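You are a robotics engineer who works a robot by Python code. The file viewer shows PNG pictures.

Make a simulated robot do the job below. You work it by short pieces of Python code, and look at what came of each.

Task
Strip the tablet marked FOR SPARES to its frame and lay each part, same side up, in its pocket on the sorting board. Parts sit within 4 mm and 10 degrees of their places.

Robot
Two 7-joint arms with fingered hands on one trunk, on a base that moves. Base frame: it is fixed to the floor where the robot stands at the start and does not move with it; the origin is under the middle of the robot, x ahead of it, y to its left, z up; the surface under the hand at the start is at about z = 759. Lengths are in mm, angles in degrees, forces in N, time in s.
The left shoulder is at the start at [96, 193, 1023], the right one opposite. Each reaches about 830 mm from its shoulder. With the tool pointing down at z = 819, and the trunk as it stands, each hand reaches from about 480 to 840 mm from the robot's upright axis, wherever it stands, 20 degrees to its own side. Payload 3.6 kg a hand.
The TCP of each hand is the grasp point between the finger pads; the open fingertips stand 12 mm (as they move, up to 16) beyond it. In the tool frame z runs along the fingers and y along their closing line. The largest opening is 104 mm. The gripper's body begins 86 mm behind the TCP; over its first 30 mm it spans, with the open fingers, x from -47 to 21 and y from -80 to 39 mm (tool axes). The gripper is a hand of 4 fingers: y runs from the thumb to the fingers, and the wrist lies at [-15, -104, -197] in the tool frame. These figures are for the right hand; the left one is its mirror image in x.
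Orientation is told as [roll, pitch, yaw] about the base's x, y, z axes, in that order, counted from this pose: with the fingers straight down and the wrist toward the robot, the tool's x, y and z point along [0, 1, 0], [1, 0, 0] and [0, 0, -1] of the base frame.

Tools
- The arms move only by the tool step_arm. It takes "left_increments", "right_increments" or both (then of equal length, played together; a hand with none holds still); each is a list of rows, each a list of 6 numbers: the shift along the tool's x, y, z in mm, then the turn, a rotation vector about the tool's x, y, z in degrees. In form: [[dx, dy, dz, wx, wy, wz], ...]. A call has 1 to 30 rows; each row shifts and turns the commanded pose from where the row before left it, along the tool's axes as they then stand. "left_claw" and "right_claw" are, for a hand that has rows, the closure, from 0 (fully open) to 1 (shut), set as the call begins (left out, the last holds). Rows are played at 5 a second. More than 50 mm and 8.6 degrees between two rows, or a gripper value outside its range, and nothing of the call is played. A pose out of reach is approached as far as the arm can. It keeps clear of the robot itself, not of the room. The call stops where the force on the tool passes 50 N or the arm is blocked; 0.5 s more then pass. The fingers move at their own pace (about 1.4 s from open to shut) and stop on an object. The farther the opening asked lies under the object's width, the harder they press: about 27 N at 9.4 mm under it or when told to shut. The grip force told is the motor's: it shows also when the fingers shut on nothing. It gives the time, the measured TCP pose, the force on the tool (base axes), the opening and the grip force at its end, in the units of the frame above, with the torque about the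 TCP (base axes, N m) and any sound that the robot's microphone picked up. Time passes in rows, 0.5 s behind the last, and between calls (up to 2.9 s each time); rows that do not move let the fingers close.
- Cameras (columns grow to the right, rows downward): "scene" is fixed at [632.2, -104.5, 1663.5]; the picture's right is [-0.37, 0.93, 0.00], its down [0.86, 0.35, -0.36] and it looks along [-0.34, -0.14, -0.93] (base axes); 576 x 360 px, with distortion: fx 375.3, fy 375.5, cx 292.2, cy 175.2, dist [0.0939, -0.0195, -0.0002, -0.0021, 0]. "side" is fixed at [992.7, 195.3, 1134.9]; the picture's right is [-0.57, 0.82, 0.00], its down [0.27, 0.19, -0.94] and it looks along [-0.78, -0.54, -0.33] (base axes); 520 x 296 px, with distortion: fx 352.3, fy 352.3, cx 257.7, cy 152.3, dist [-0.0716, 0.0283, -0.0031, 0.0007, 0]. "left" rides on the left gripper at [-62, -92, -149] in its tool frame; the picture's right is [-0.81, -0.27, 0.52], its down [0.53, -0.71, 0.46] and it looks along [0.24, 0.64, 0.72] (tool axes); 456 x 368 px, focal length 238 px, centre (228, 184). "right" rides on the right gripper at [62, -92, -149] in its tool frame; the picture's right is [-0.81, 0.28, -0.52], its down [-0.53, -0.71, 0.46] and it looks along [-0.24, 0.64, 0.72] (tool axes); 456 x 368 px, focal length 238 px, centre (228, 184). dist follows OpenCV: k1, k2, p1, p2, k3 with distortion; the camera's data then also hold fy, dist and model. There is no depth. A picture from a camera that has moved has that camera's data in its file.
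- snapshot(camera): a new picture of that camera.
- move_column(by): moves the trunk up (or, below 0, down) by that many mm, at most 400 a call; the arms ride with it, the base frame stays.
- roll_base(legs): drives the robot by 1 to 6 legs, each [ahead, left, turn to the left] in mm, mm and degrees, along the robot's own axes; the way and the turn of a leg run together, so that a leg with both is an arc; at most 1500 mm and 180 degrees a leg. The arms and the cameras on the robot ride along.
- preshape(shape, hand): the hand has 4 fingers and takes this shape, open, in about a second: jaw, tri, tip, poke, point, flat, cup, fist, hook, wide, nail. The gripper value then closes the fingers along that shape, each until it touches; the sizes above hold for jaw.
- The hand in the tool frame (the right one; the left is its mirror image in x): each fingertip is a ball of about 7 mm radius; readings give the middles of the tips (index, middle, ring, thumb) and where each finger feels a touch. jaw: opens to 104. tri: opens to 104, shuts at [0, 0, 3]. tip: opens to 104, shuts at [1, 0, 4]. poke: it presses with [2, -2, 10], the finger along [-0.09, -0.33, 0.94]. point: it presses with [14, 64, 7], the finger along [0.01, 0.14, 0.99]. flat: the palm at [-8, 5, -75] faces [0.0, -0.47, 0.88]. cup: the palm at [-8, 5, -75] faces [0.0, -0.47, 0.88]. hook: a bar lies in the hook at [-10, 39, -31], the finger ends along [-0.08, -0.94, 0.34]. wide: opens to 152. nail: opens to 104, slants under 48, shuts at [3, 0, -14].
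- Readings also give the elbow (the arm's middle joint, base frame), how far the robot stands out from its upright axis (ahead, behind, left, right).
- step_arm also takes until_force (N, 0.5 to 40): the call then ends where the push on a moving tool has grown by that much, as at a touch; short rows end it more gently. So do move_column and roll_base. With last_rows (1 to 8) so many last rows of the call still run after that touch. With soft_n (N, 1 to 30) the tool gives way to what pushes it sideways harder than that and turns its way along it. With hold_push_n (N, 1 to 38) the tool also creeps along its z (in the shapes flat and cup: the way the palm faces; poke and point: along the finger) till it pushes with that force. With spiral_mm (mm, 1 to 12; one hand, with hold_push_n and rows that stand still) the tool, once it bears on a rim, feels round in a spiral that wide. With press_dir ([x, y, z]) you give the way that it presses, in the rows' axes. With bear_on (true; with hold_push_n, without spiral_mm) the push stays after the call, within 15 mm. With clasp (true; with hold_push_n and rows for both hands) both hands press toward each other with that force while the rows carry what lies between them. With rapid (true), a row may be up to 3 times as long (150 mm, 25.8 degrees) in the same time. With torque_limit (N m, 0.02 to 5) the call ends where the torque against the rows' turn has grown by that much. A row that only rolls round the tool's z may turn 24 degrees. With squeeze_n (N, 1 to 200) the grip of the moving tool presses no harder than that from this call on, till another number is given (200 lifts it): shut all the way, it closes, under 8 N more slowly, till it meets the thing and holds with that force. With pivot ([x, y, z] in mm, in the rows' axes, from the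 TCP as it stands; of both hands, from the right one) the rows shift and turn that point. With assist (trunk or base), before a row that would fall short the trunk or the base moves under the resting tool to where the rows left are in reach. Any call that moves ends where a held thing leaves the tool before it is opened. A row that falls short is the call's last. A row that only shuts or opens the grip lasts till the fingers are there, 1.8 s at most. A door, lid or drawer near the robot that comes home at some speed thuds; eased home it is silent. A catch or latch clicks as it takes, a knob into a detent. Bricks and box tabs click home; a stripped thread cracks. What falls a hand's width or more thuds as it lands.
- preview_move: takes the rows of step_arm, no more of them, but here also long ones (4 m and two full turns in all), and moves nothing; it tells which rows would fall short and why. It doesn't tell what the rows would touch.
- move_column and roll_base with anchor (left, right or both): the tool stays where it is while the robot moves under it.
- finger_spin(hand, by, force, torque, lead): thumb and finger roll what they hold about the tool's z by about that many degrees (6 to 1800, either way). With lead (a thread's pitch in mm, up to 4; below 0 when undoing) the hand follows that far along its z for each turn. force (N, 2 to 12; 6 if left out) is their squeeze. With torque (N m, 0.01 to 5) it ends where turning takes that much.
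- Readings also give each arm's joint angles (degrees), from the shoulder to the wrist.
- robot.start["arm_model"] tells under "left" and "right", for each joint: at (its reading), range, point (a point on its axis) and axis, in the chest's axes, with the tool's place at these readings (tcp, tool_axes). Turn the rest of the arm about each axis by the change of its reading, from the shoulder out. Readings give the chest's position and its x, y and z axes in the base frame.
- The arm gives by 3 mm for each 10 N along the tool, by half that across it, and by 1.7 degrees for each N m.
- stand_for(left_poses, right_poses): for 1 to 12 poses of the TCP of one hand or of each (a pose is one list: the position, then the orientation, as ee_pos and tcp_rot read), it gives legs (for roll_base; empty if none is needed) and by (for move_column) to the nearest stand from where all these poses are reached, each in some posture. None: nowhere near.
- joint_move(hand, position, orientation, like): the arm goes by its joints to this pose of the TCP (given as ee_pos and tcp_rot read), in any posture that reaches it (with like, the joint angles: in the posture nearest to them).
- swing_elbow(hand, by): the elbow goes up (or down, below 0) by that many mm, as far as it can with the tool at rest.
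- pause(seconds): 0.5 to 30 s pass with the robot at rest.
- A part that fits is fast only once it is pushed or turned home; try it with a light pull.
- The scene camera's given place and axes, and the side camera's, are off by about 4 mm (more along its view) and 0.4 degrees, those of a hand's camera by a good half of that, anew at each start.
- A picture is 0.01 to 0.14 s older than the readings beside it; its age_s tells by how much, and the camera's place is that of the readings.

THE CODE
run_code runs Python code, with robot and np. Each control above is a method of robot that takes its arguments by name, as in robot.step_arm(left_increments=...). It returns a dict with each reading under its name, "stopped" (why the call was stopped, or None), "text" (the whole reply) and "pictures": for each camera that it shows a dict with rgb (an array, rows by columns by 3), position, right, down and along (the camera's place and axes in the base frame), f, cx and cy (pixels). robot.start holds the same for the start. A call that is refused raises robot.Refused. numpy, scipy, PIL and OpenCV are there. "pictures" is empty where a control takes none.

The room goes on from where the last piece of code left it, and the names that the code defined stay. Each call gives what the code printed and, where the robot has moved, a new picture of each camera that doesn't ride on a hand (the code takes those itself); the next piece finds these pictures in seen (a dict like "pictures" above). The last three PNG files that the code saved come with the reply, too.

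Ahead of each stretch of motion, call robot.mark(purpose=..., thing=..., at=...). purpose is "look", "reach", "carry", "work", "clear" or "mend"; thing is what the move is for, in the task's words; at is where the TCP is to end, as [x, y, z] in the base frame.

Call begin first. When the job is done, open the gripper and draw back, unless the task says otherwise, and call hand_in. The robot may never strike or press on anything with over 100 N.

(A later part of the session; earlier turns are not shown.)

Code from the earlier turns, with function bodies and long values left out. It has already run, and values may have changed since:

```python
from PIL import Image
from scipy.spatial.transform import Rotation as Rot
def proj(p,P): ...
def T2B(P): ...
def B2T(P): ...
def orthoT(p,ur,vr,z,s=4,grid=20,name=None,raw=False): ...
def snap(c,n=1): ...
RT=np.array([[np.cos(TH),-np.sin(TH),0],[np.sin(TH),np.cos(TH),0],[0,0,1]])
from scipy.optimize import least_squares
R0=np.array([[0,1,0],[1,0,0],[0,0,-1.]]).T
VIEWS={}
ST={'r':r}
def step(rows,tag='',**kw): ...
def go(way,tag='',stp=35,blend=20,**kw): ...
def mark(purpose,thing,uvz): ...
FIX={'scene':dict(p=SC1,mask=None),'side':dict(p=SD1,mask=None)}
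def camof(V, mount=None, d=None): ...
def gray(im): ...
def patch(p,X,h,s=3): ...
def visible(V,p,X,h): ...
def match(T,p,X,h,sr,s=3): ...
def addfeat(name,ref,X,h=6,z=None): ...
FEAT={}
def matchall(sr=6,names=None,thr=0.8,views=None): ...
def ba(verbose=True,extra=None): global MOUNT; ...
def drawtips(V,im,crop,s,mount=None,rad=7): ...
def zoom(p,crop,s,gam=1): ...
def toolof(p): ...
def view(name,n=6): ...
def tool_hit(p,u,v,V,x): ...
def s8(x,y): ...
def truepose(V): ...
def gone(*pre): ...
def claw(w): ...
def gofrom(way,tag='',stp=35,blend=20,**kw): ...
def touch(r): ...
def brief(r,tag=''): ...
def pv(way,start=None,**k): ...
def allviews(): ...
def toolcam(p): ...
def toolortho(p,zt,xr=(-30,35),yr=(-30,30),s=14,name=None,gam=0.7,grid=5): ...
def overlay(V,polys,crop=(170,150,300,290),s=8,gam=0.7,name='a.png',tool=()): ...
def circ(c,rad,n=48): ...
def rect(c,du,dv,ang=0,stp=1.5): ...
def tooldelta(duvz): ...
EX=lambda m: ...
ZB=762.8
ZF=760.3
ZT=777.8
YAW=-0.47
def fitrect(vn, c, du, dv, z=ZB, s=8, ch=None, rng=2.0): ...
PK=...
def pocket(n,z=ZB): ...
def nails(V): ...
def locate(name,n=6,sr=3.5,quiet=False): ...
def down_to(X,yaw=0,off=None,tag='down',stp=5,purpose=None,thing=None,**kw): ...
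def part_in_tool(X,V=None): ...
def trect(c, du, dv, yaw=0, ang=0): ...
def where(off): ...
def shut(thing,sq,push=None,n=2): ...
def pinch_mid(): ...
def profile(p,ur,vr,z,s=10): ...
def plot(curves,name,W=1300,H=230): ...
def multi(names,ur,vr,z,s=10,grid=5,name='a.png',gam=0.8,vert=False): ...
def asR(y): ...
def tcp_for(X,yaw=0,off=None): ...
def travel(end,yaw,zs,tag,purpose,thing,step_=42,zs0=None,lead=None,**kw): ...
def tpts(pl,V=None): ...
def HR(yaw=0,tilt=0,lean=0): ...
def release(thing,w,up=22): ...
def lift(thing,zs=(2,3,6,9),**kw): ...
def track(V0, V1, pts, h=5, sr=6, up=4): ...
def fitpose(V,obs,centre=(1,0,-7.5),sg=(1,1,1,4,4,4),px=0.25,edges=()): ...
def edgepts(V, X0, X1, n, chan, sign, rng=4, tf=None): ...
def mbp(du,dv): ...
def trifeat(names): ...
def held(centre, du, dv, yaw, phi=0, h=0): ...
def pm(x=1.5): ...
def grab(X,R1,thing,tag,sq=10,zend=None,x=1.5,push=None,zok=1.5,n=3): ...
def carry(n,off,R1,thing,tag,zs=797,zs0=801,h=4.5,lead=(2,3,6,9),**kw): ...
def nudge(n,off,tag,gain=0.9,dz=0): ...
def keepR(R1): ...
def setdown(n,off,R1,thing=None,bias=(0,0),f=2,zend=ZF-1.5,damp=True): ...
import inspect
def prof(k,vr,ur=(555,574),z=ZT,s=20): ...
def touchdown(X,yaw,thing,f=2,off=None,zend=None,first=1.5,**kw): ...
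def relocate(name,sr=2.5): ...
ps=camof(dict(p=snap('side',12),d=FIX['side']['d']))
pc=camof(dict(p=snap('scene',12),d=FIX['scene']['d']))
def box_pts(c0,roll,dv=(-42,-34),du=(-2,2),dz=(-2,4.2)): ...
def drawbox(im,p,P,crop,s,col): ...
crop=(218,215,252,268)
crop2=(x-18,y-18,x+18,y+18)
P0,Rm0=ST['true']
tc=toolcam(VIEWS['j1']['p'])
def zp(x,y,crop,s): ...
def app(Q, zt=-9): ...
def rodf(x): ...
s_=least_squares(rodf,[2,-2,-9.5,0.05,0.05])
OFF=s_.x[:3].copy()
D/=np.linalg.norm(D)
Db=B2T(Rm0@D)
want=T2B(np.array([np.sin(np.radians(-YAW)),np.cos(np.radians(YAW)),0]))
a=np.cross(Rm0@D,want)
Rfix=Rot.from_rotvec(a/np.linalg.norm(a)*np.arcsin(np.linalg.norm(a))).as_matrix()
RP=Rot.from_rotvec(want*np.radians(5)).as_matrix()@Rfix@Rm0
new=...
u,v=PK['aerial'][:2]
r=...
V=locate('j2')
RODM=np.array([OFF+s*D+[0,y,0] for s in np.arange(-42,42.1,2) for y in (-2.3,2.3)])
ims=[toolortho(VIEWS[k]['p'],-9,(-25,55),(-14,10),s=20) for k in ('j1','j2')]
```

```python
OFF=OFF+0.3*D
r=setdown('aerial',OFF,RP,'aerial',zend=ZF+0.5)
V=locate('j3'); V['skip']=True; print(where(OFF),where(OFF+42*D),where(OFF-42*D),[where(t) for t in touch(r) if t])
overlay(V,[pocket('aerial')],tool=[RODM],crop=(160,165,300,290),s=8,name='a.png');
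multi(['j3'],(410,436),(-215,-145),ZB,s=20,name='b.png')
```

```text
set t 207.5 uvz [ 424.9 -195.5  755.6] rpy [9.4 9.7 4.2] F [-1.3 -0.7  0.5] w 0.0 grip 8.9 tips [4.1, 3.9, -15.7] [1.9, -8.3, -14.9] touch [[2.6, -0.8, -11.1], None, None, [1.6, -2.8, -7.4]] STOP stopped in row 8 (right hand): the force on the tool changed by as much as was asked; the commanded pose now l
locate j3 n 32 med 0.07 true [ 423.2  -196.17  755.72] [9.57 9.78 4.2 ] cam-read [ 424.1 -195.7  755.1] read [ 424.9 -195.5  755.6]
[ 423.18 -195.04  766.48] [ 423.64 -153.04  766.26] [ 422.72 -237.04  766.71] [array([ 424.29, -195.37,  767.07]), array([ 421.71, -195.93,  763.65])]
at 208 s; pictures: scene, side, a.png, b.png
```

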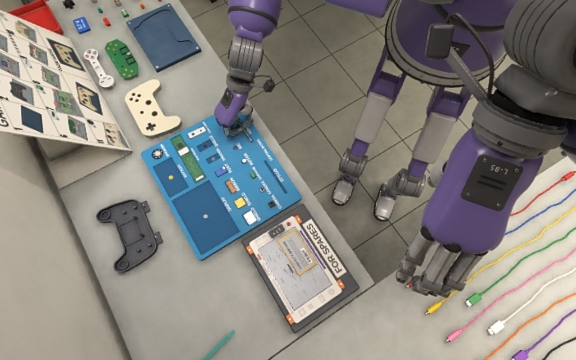

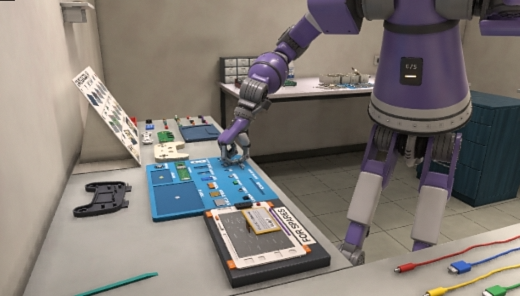

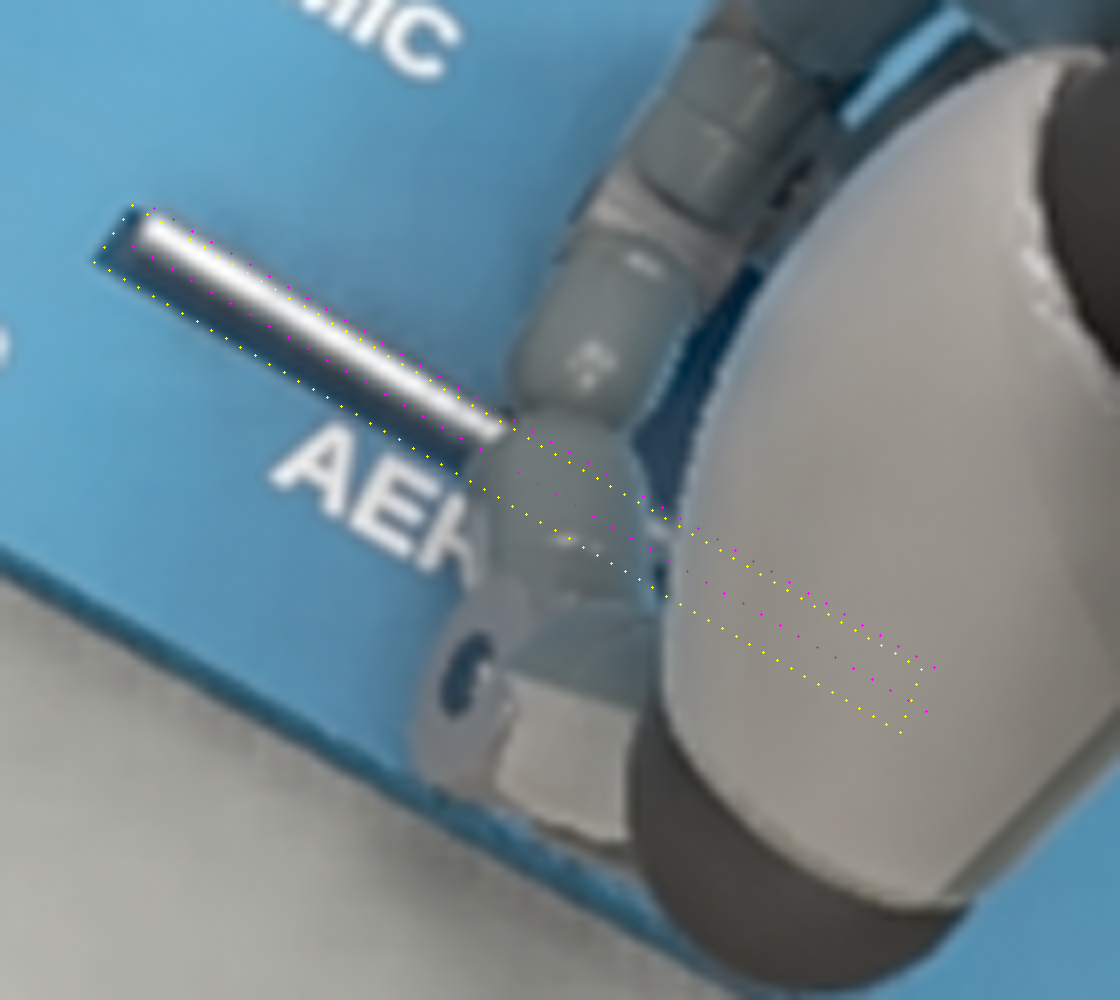

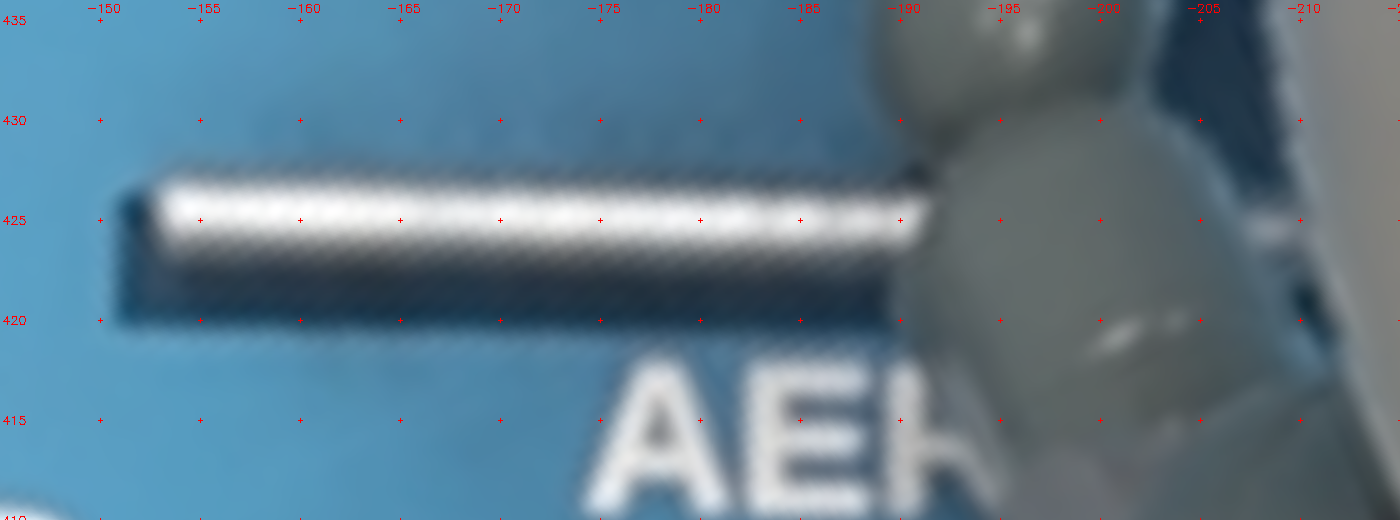

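```python
r=step([tooldelta((-0.2,0.6,0))],'nudge')
V=locate('j4'); V['skip']=True; print(where(OFF))
multi(['j4'],(410,436),(-215,-145),ZB,s=20,name='b.png')
```

```text
nudge t 208.0 uvz [ 422.9 -195.6  755.4] rpy [9.4 9.7 4.2] F [-0.2 -0.2  0.8] w 0.0 grip 8.8 tips [4.6, 4.4, -15.3] [1.9, -8.3, -14.9] touch [[1.7, -1.0, -10.7], None, None, [2.0, -3.4, -8.2]] 
locate j4 n 32 med 0.08 true [ 422.43 -195.74  755.87] [9.57 9.82 4.23] cam-read [ 422.4 -195.4  755.8] read [ 422.9 -195.6  755.4]
[ 422.41 -194.61  766.63]
at 208 s; pictures: scene, side, b.png
```

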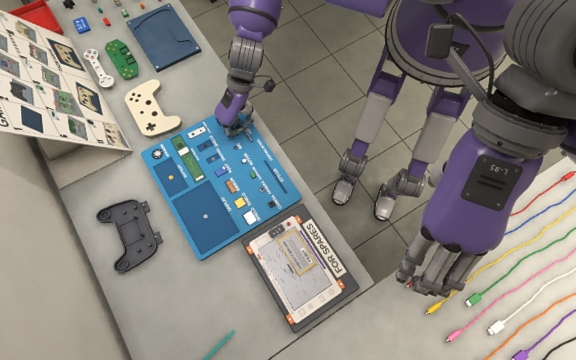

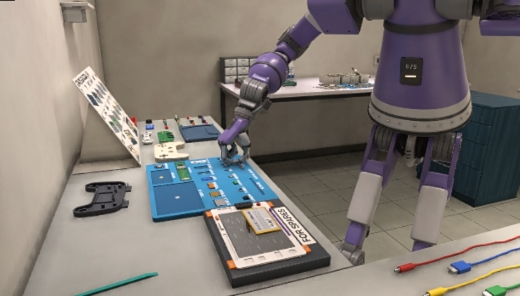

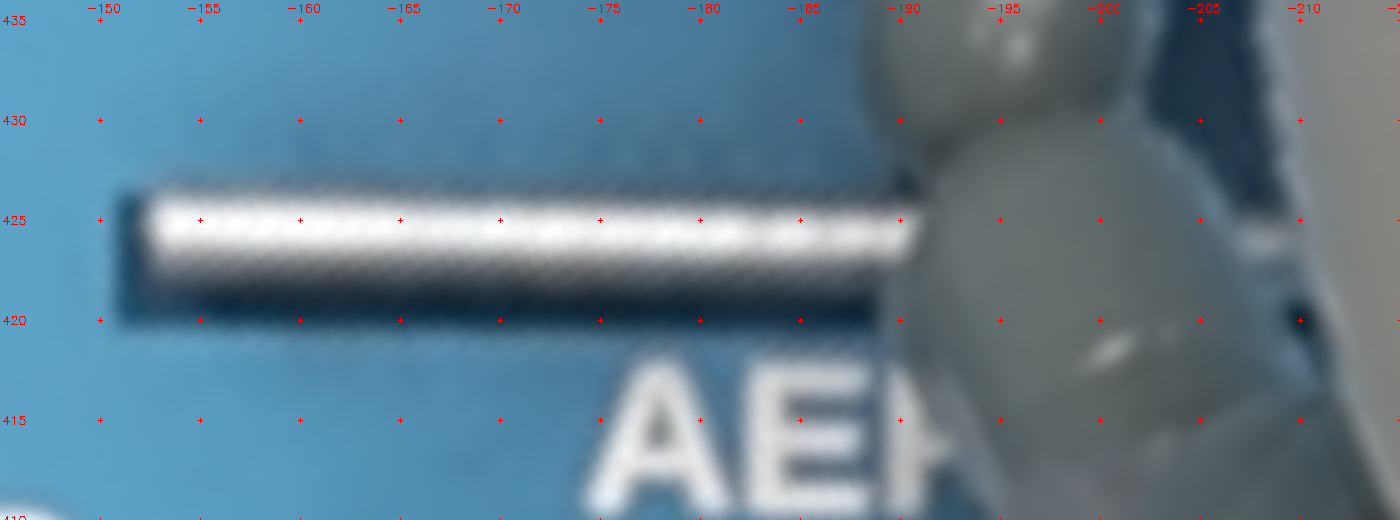

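```python
mark('clear','aerial',B2T(ST['true'][0])+[0,0,23])
rows=[tooldelta((0,0,z)) for z in (0.0,0.5,1.5,7,14)]
r=step(rows,'release',right_claw=claw(5.5))
V=locate('j5')
multi(['j5'],(405,440),(-240,-145),ZB,s=16,name='b.png')
pc=camof(dict(p=snap('scene',10),d=FIX['scene']['d'])); ps=camof(dict(p=snap('side',10),d=FIX['side']['d']))
Image.fromarray(np.vstack([orthoT(p,(405,440),(-250,-145),ZB,12,5) for p in (pc,ps)])).save('c.png')
```

```text
release t 210.1 uvz [ 423.3 -196.2  779.7] rpy [9.4 9.7 4.2] F [-0.2 -0.   0.1] w 5.6 grip 0.0 tips [3.5, 9.9, -12.8] [1.8, -10.5, -14.5] touch None 
locate j5 n 33 med 0.07 true [ 423.21 -195.55  778.9 ] [9.54 9.81 4.24] cam-read [ 424.3 -196.5  778.8] read [ 423.3 -196.2  779.7]
at 210 s; pictures: scene, side, b.png, c.png
```

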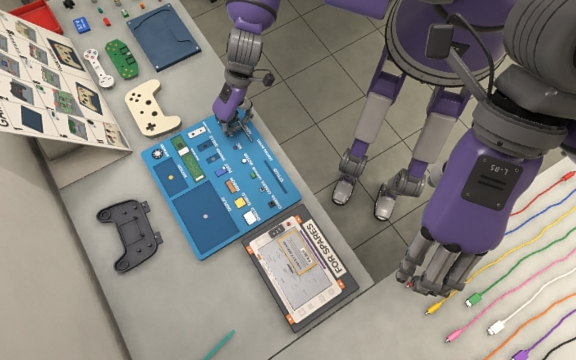

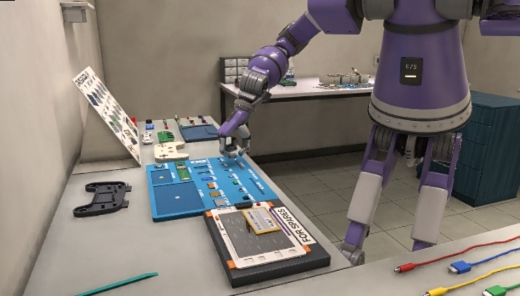

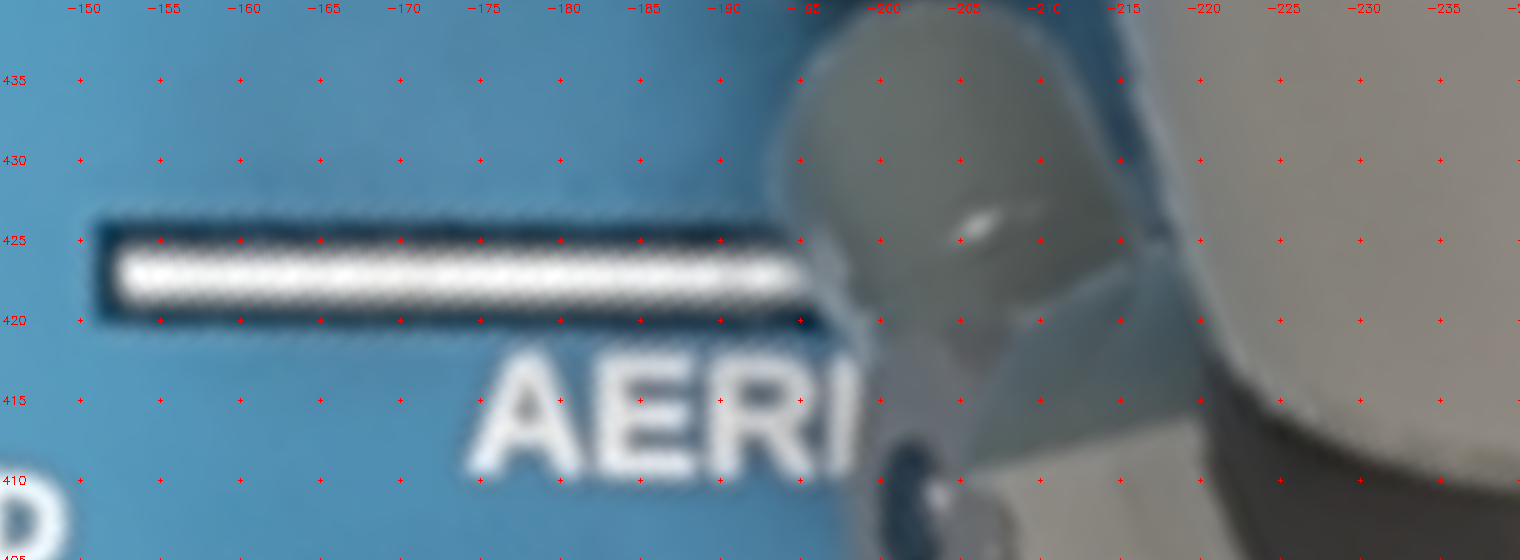

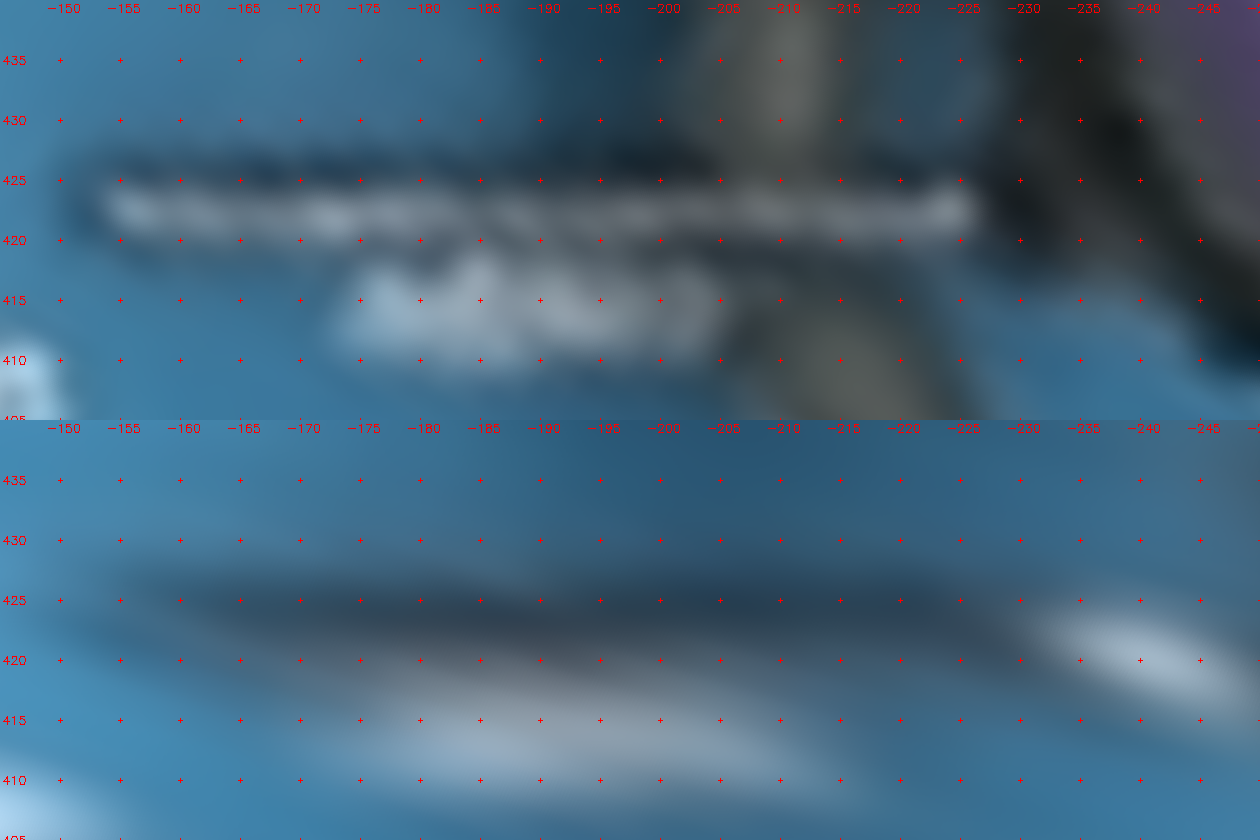

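```python
K2=np.array([562.7,151.6,ZT]); RG=HR(0,0); O=np.array([1.5,-0.8,-7.0])
r=travel(tcp_for(K2+[-0.8,0,10.5],RG,O),RG,803,'to long key','reach','long key',zs0=795,right_claw=claw(5.5))
V=locate('k1'); print(where(O))
overlay(V,[rect(K2+[0,0,4.3],4,27,YAW),rect(K2+[0,0,0.3],4,27,YAW)],tool=nails(V),crop=(180,170,300,290),s=8,name='a.png');
multi(['h4','r1','i4','k1'],(555,573),(105,175),ZT+4.3,s=16,name='b.png',vert=True)
```

```text
to long key t 213.0 uvz [562.4 150.6 783.5] rpy [ 0.1  0.3 -0.3] F [ 0.1 -0.   0. ] w 5.7 grip 0.1 tips [3.5, 9.9, -12.8] [1.8, -10.5, -14.5] touch None 
locate k1 n 12 med 0.12 true [562.13 149.1  782.76] [ 0.12  0.09 -0.29] cam-read [560.2 148.5 781.6] read [562.4 150.6 783.5]
[561.35 150.59 789.77]
at 213 s; pictures: scene, side, a.png, b.png
```

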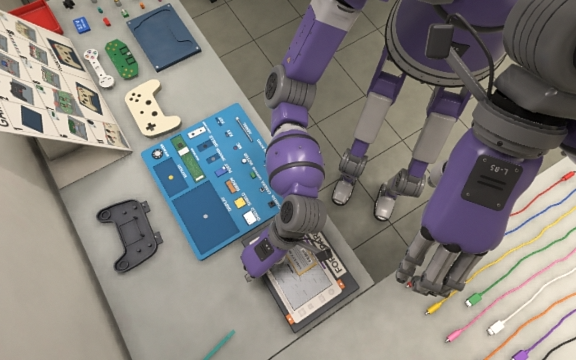

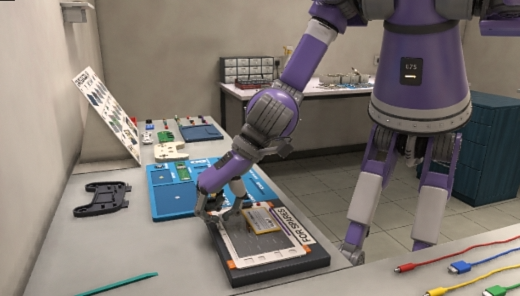

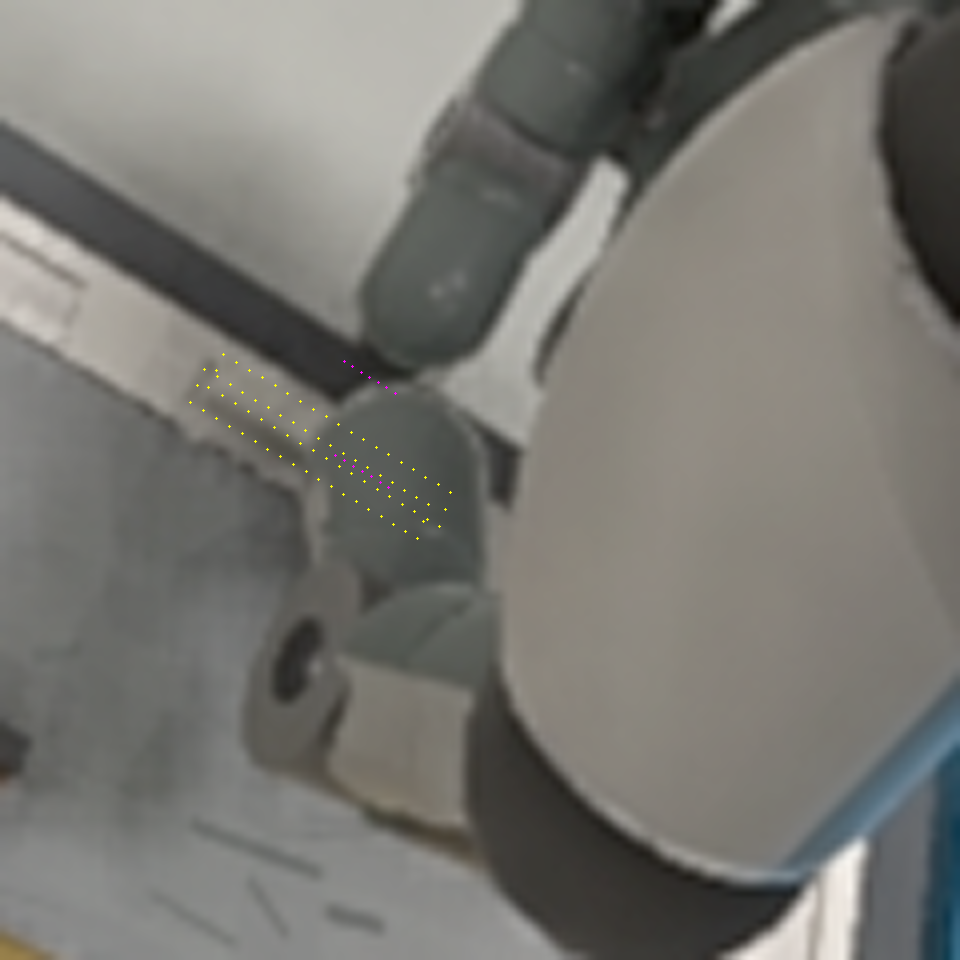

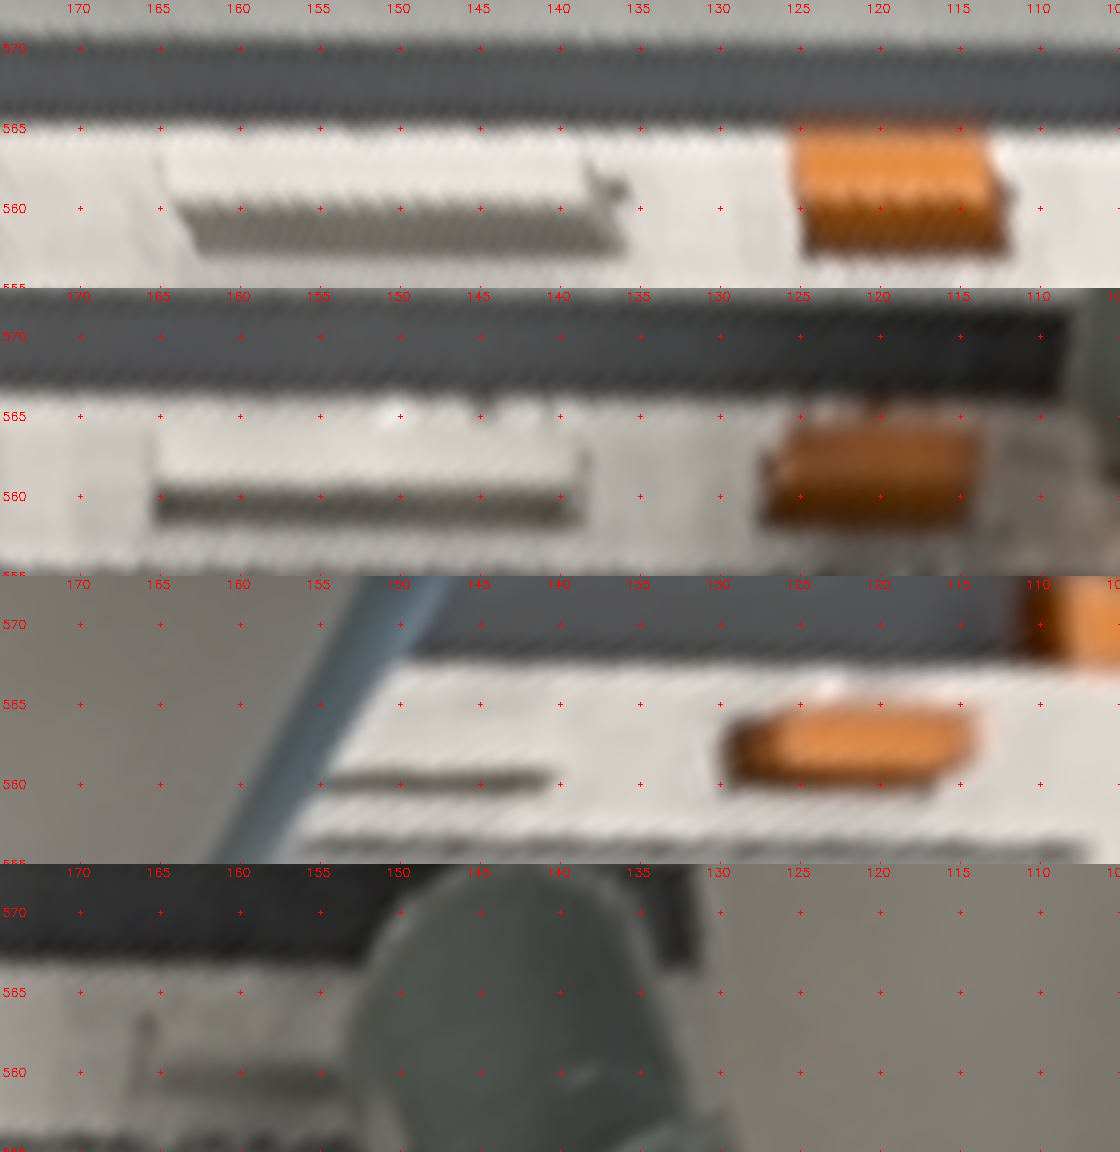

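```python
K2=np.array([562.9,151.7,ZT])
r=touchdown(K2+[-0.4,0,0],RG,'long key',off=O,zend=778.2,first=1.0)
V=locate('k2'); V['skip']=True; c=where(O); print(c,[where(t) for t in (touch(r) or []) if t])
if abs(c[0]-K2[0]+0.3)<1.2 and 777.2<c[2]<779.2 and abs(c[1]-K2[1])<2:
    r=shut('long key',9,n=3)
    V=locate('k3'); V['skip']=True; print(where(O),[where(t) for t in (touch(r) or []) if t])
overlay(V,[rect(K2+[0,0,4.1],4,27,YAW)],tool=nails(V),crop=(180,170,300,290),s=8,name='a.png');
```

```text
touch t 214.7 uvz [562.9 150.3 771.3] rpy [ 0.2  0.2 -0.3] F [ 0.6  0.2 -0.3] w 5.7 grip 0.1 tips [3.5, 9.9, -12.8] [1.8, -10.5, -14.5] touch None 
locate k2 n 9 med 0.18 true [561.99 150.81 771.64] [ 0.31 -0.03 -0.33] cam-read [561.  150.6 771. ] read [562.9 150.3 771.3]
[561.2  152.27 778.65] []
at 215 s; pictures: scene, side, a.png
```

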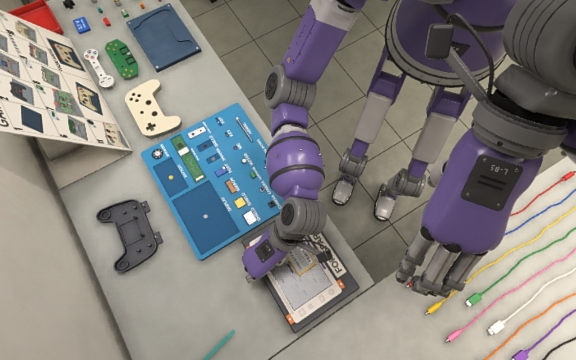

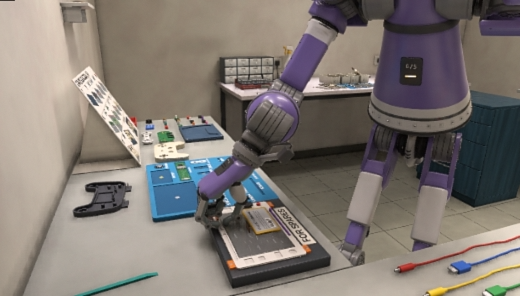

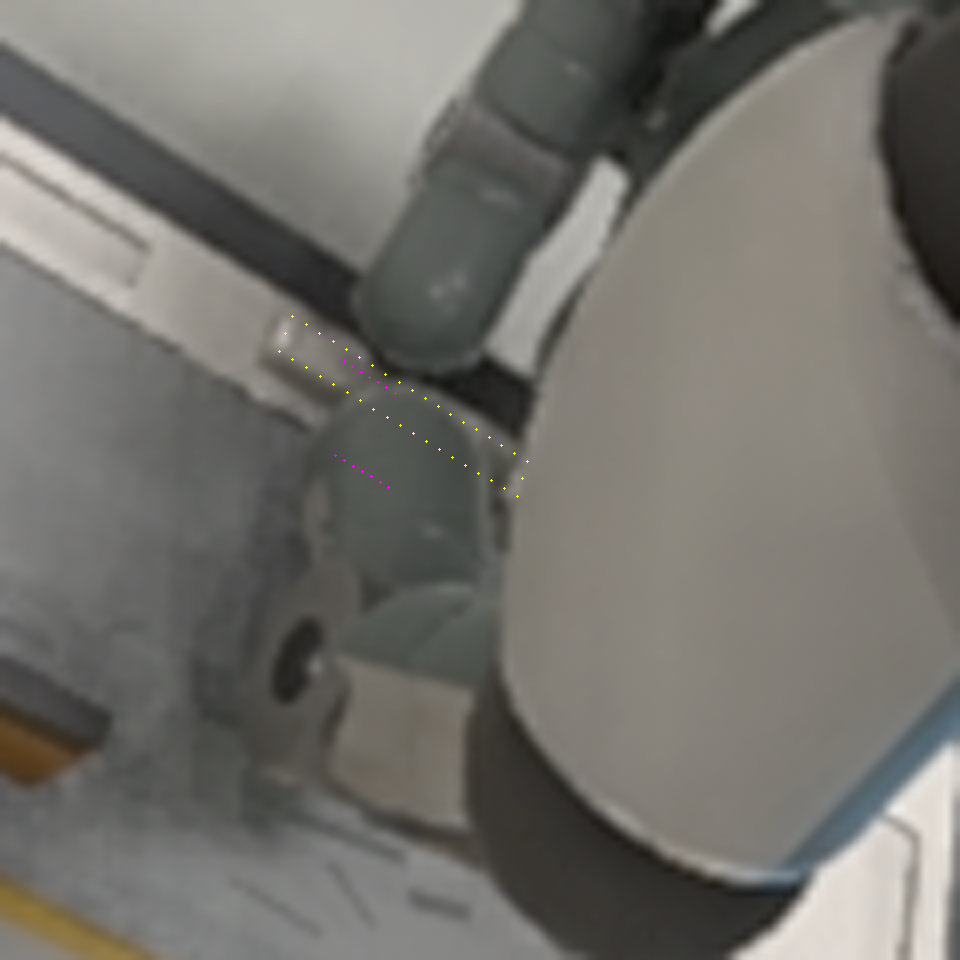

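```python
r=step([tooldelta((1.5,-0.3,-0.4))],'nudge')
V=locate('k2b'); V['skip']=True; c=where(O); print(c,[where(t) for t in (touch(r) or []) if t])
if abs(c[0]-K2[0]-0.3)<1.1 and 777.0<c[2]<779.2:
    r=shut('long key',9,n=3)
    V=locate('k3'); V['skip']=True; print(where(O),[where(t) for t in (touch(r) or []) if t])
overlay(V,[rect(K2+[0,0,4.1],4,27,YAW)],tool=nails(V),crop=(180,170,300,290),s=8,name='a.png');
```

```text
nudge t 215.1 uvz [563.5 151.3 770.3] rpy [ 0.2  0.2 -0.3] F [-0.8  0.6 -0.2] w 5.7 grip 0.1 tips [3.6, 9.9, -14.3] [1.8, -10.5, -14.5] touch None 
locate k2b n 10 med 0.2 true [563.26 150.96 770.4 ] [ 0.3   0.03 -0.32] cam-read [563.6 150.5 770.9] read [563.5 151.3 770.3]
[562.48 152.43 777.41] []
shut t 216.6 uvz [563.3 151.2 771. ] rpy [ 0.2  0.2 -0.3] F [-0.4 -0.4  0.9] w 0.1 grip 9.1 tips [3.8, 6.7, -13.0] [2.0, -8.5, -15.6] touch [[-0.3, 1.3, -7.9], None, None, [0.0, -2.5, -7.2]] 
    {'left_mean force': [-0.01, -0.06, 0.04], 'right_mean force': [0.26, -0.62, 0.77]}
locate k3 n 10 med 0.19 true [563.35 151.13 770.91] [ 0.34  0.01 -0.3 ] cam-read [563.7 150.6 771.4] read [563.3 151.2 771. ]
[562.56 152.59 777.92] [array([564.65, 150.77, 778.8 ]), array([560.85, 151.1 , 778.11])]
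at 217 s; pictures: scene, side, a.png
```

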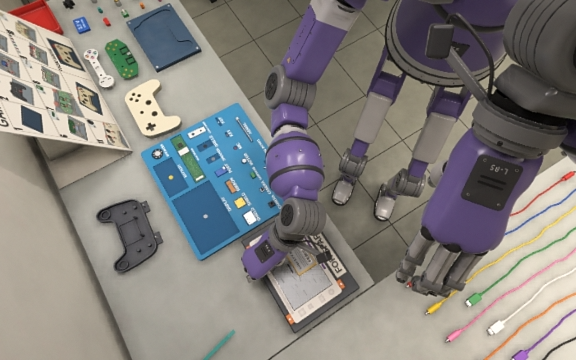

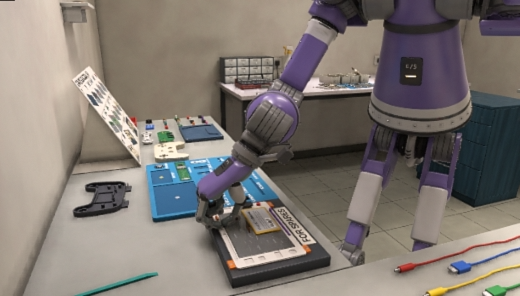

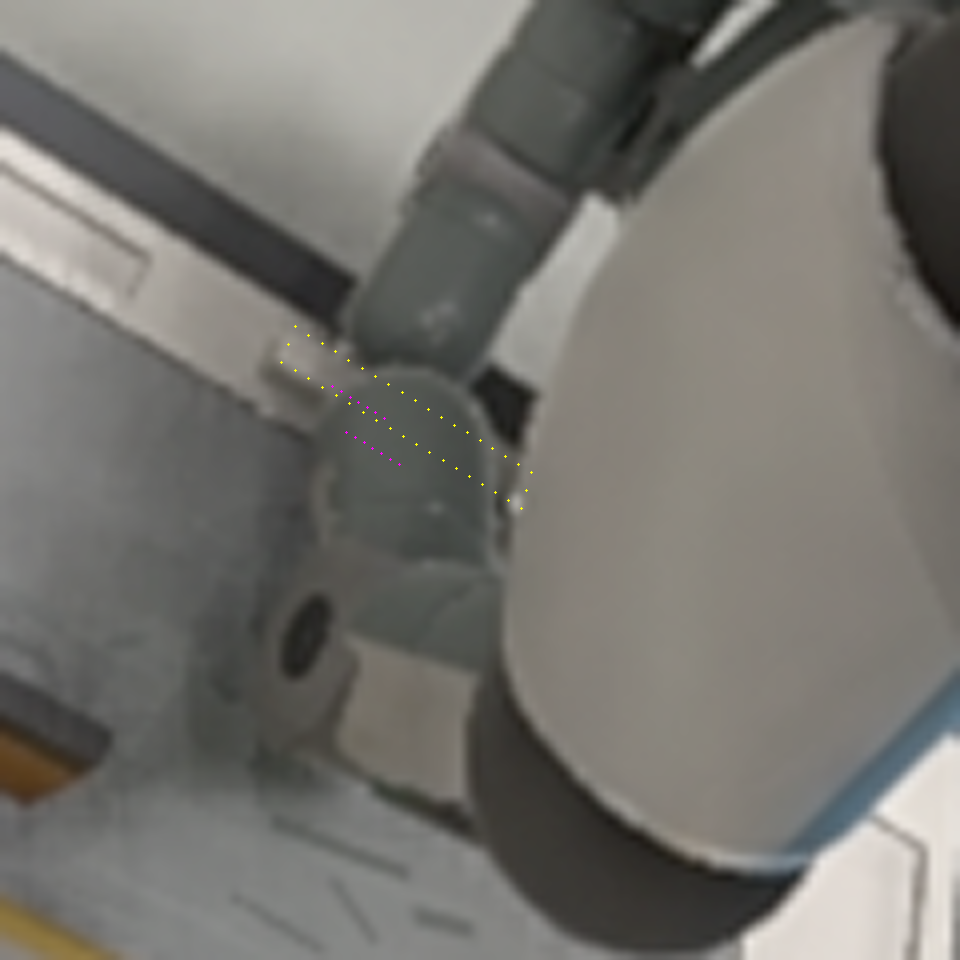

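```python
OFF=part_in_tool(K2+[0,0,-0.8]); print(OFF)
TOP=np.array([part_in_tool(x) for x in rect(K2+[0,0,4.1],4,27,YAW)])
r,V=carry('key2',OFF,RG,'long key','k4',zs=792,zs0=797)
overlay(V,[pocket('key2')],tool=[TOP],crop=(180,170,300,290),s=8,name='a.png');
ims=[toolortho(VIEWS[k]['p'],-11,(-18,22),(-12,10),s=22) for k in ('k3','k4')]
Image.fromarray(np.hstack(ims)).save('b.png')
multi(['k4'],(408,438),(-245,-190),ZB,s=22,name='c.png')
```

```text
[ 0.60530416 -0.45507085 -6.09015872]
carry t 220.4 uvz [ 469.9 -253.7  762. ] rpy [-0.2 -0.3 -0.5] F [-0.2 -0.5 -0.2] w 0.1 grip 8.7 tips [3.8, 6.7, -13.0] [2.0, -8.5, -15.6] touch [[-0.2, 0.8, -7.4], None, None, [-1.3, -3.0, -8.2]] 
locate k4 n 26 med 0.12 true [ 469.8  -254.12  762.03] [-0.1  -0.17 -0.51] cam-read [ 469.6 -254.1  760.9] read [ 469.9 -253.7  762. ]
[ 469.33 -253.5   768.12] (468.15, -252.5, 6.6, 29.6)
at 220 s; pictures: scene, side, a.png, b.png, c.png
```

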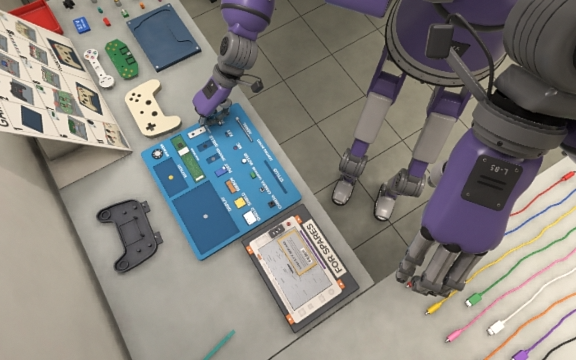

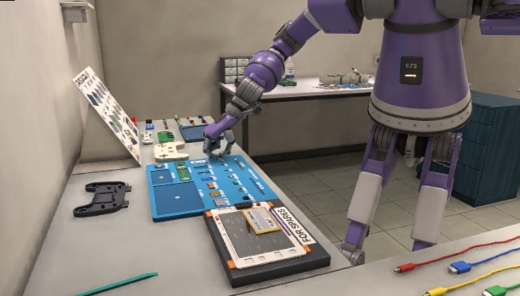

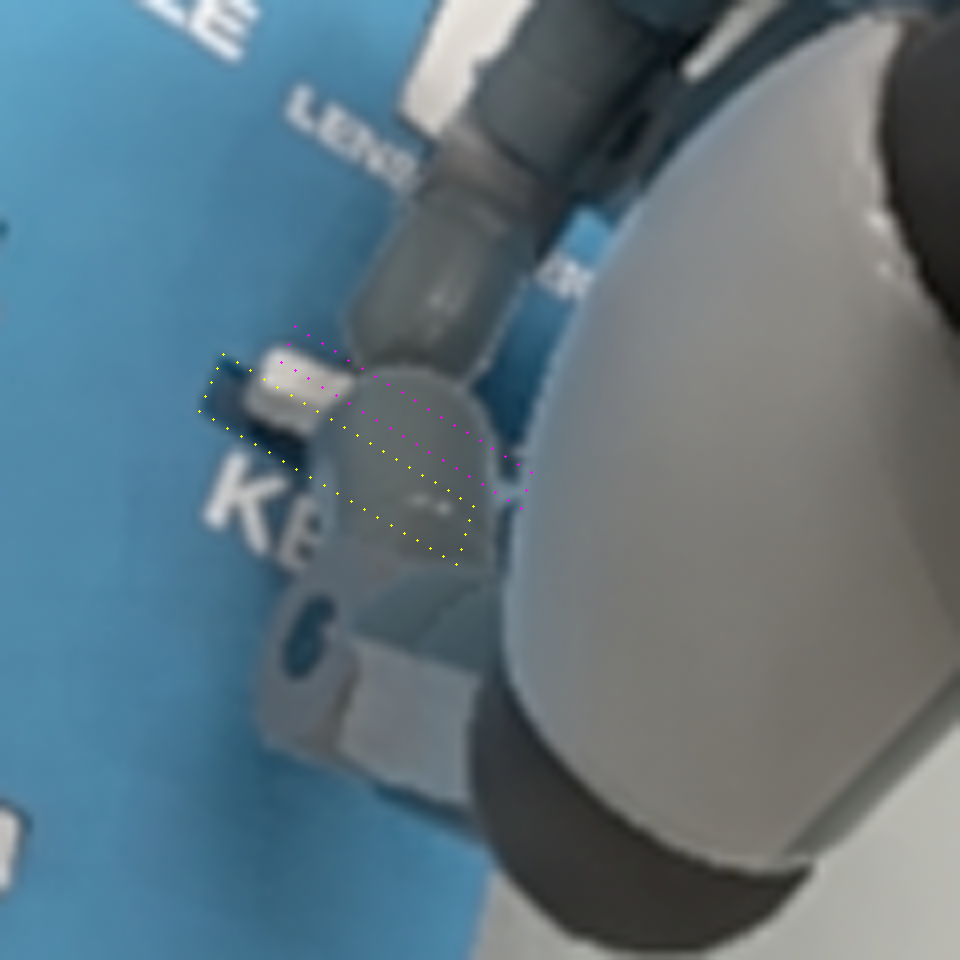

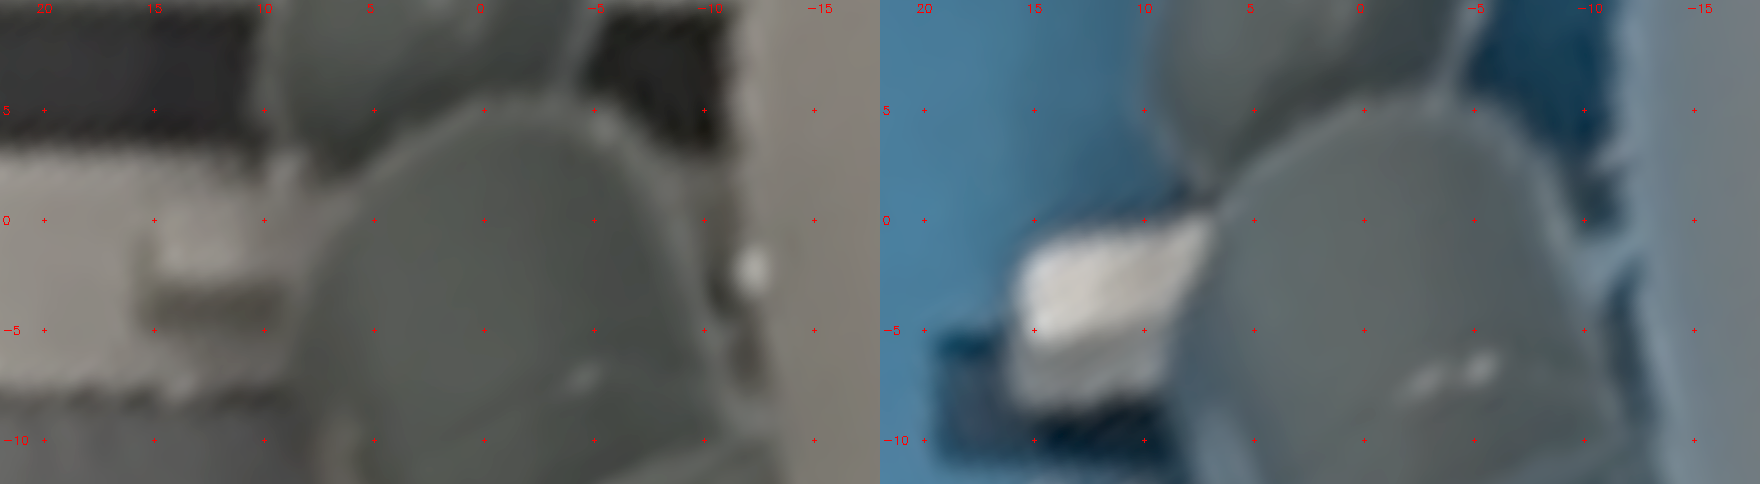

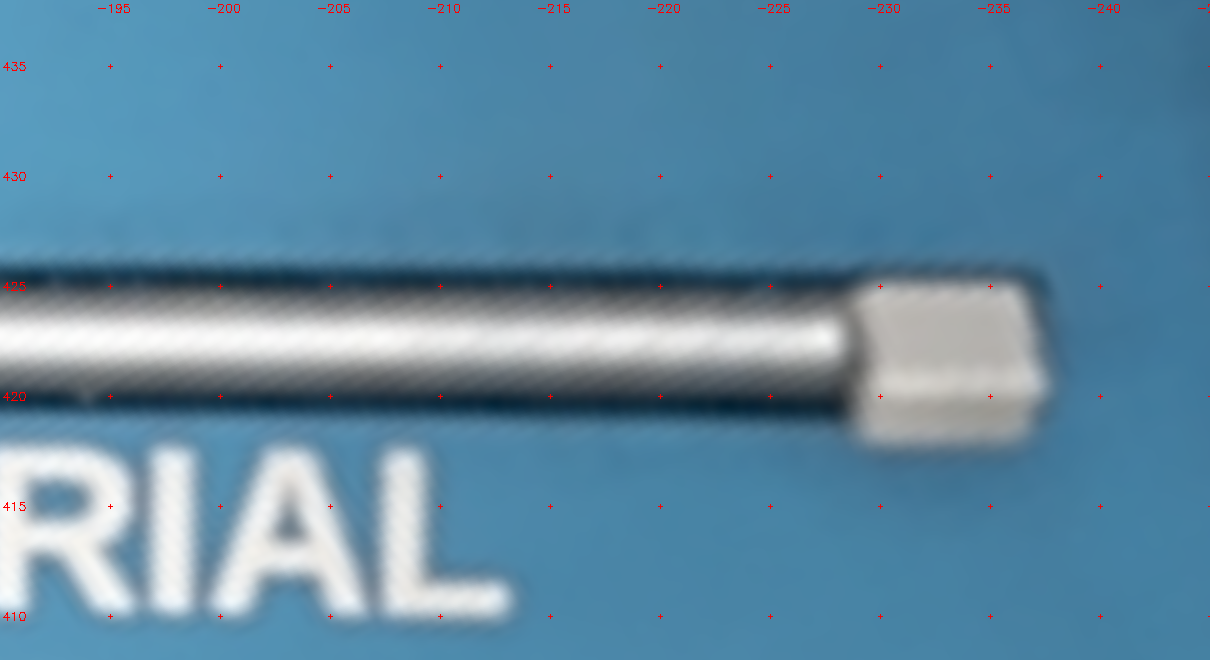

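```python
OFF=np.array([0.6,-1.1,-6.1])
r=setdown('key2',OFF,HR(-2,0),'long key',zend=ZF-1.0)
V=locate('k5'); V['skip']=True; print(where(OFF),PK['key2'],[where(t) for t in touch(r) if t])
overlay(V,[pocket('key2')],crop=(180,170,300,290),s=8,name='a.png');
multi(['k5'],(455,482),(-272,-230),ZB,s=24,name='b.png')
```

```text
set t 222.5 uvz [ 468.9 -252.8  754.9] rpy [ 0.1  0.2 -2.4] F [-0.2 -0.8  1. ] w 0.1 grip 8.6 tips [3.8, 6.7, -13.0] [2.0, -8.5, -15.6] touch [[-0.1, 1.0, -7.8], None, None, [0.2, -3.1, -9.7]] STOP stopped in row 7 (right hand): the force on the tool changed by as much as was asked; the commanded pose now l
locate k5 n 26 med 0.14 true [ 468.53 -253.41  755.57] [ 0.19  0.26 -2.36] cam-read [ 468.5 -253.3  755.4] read [ 468.9 -252.8  754.9]
[ 467.48 -252.79  761.67] (468.15, -252.5, 6.6, 29.6) [array([ 469.56, -253.58,  763.36]), array([ 465.48, -253.12,  765.28])]
at 223 s; pictures: scene, side, a.png, b.png
```

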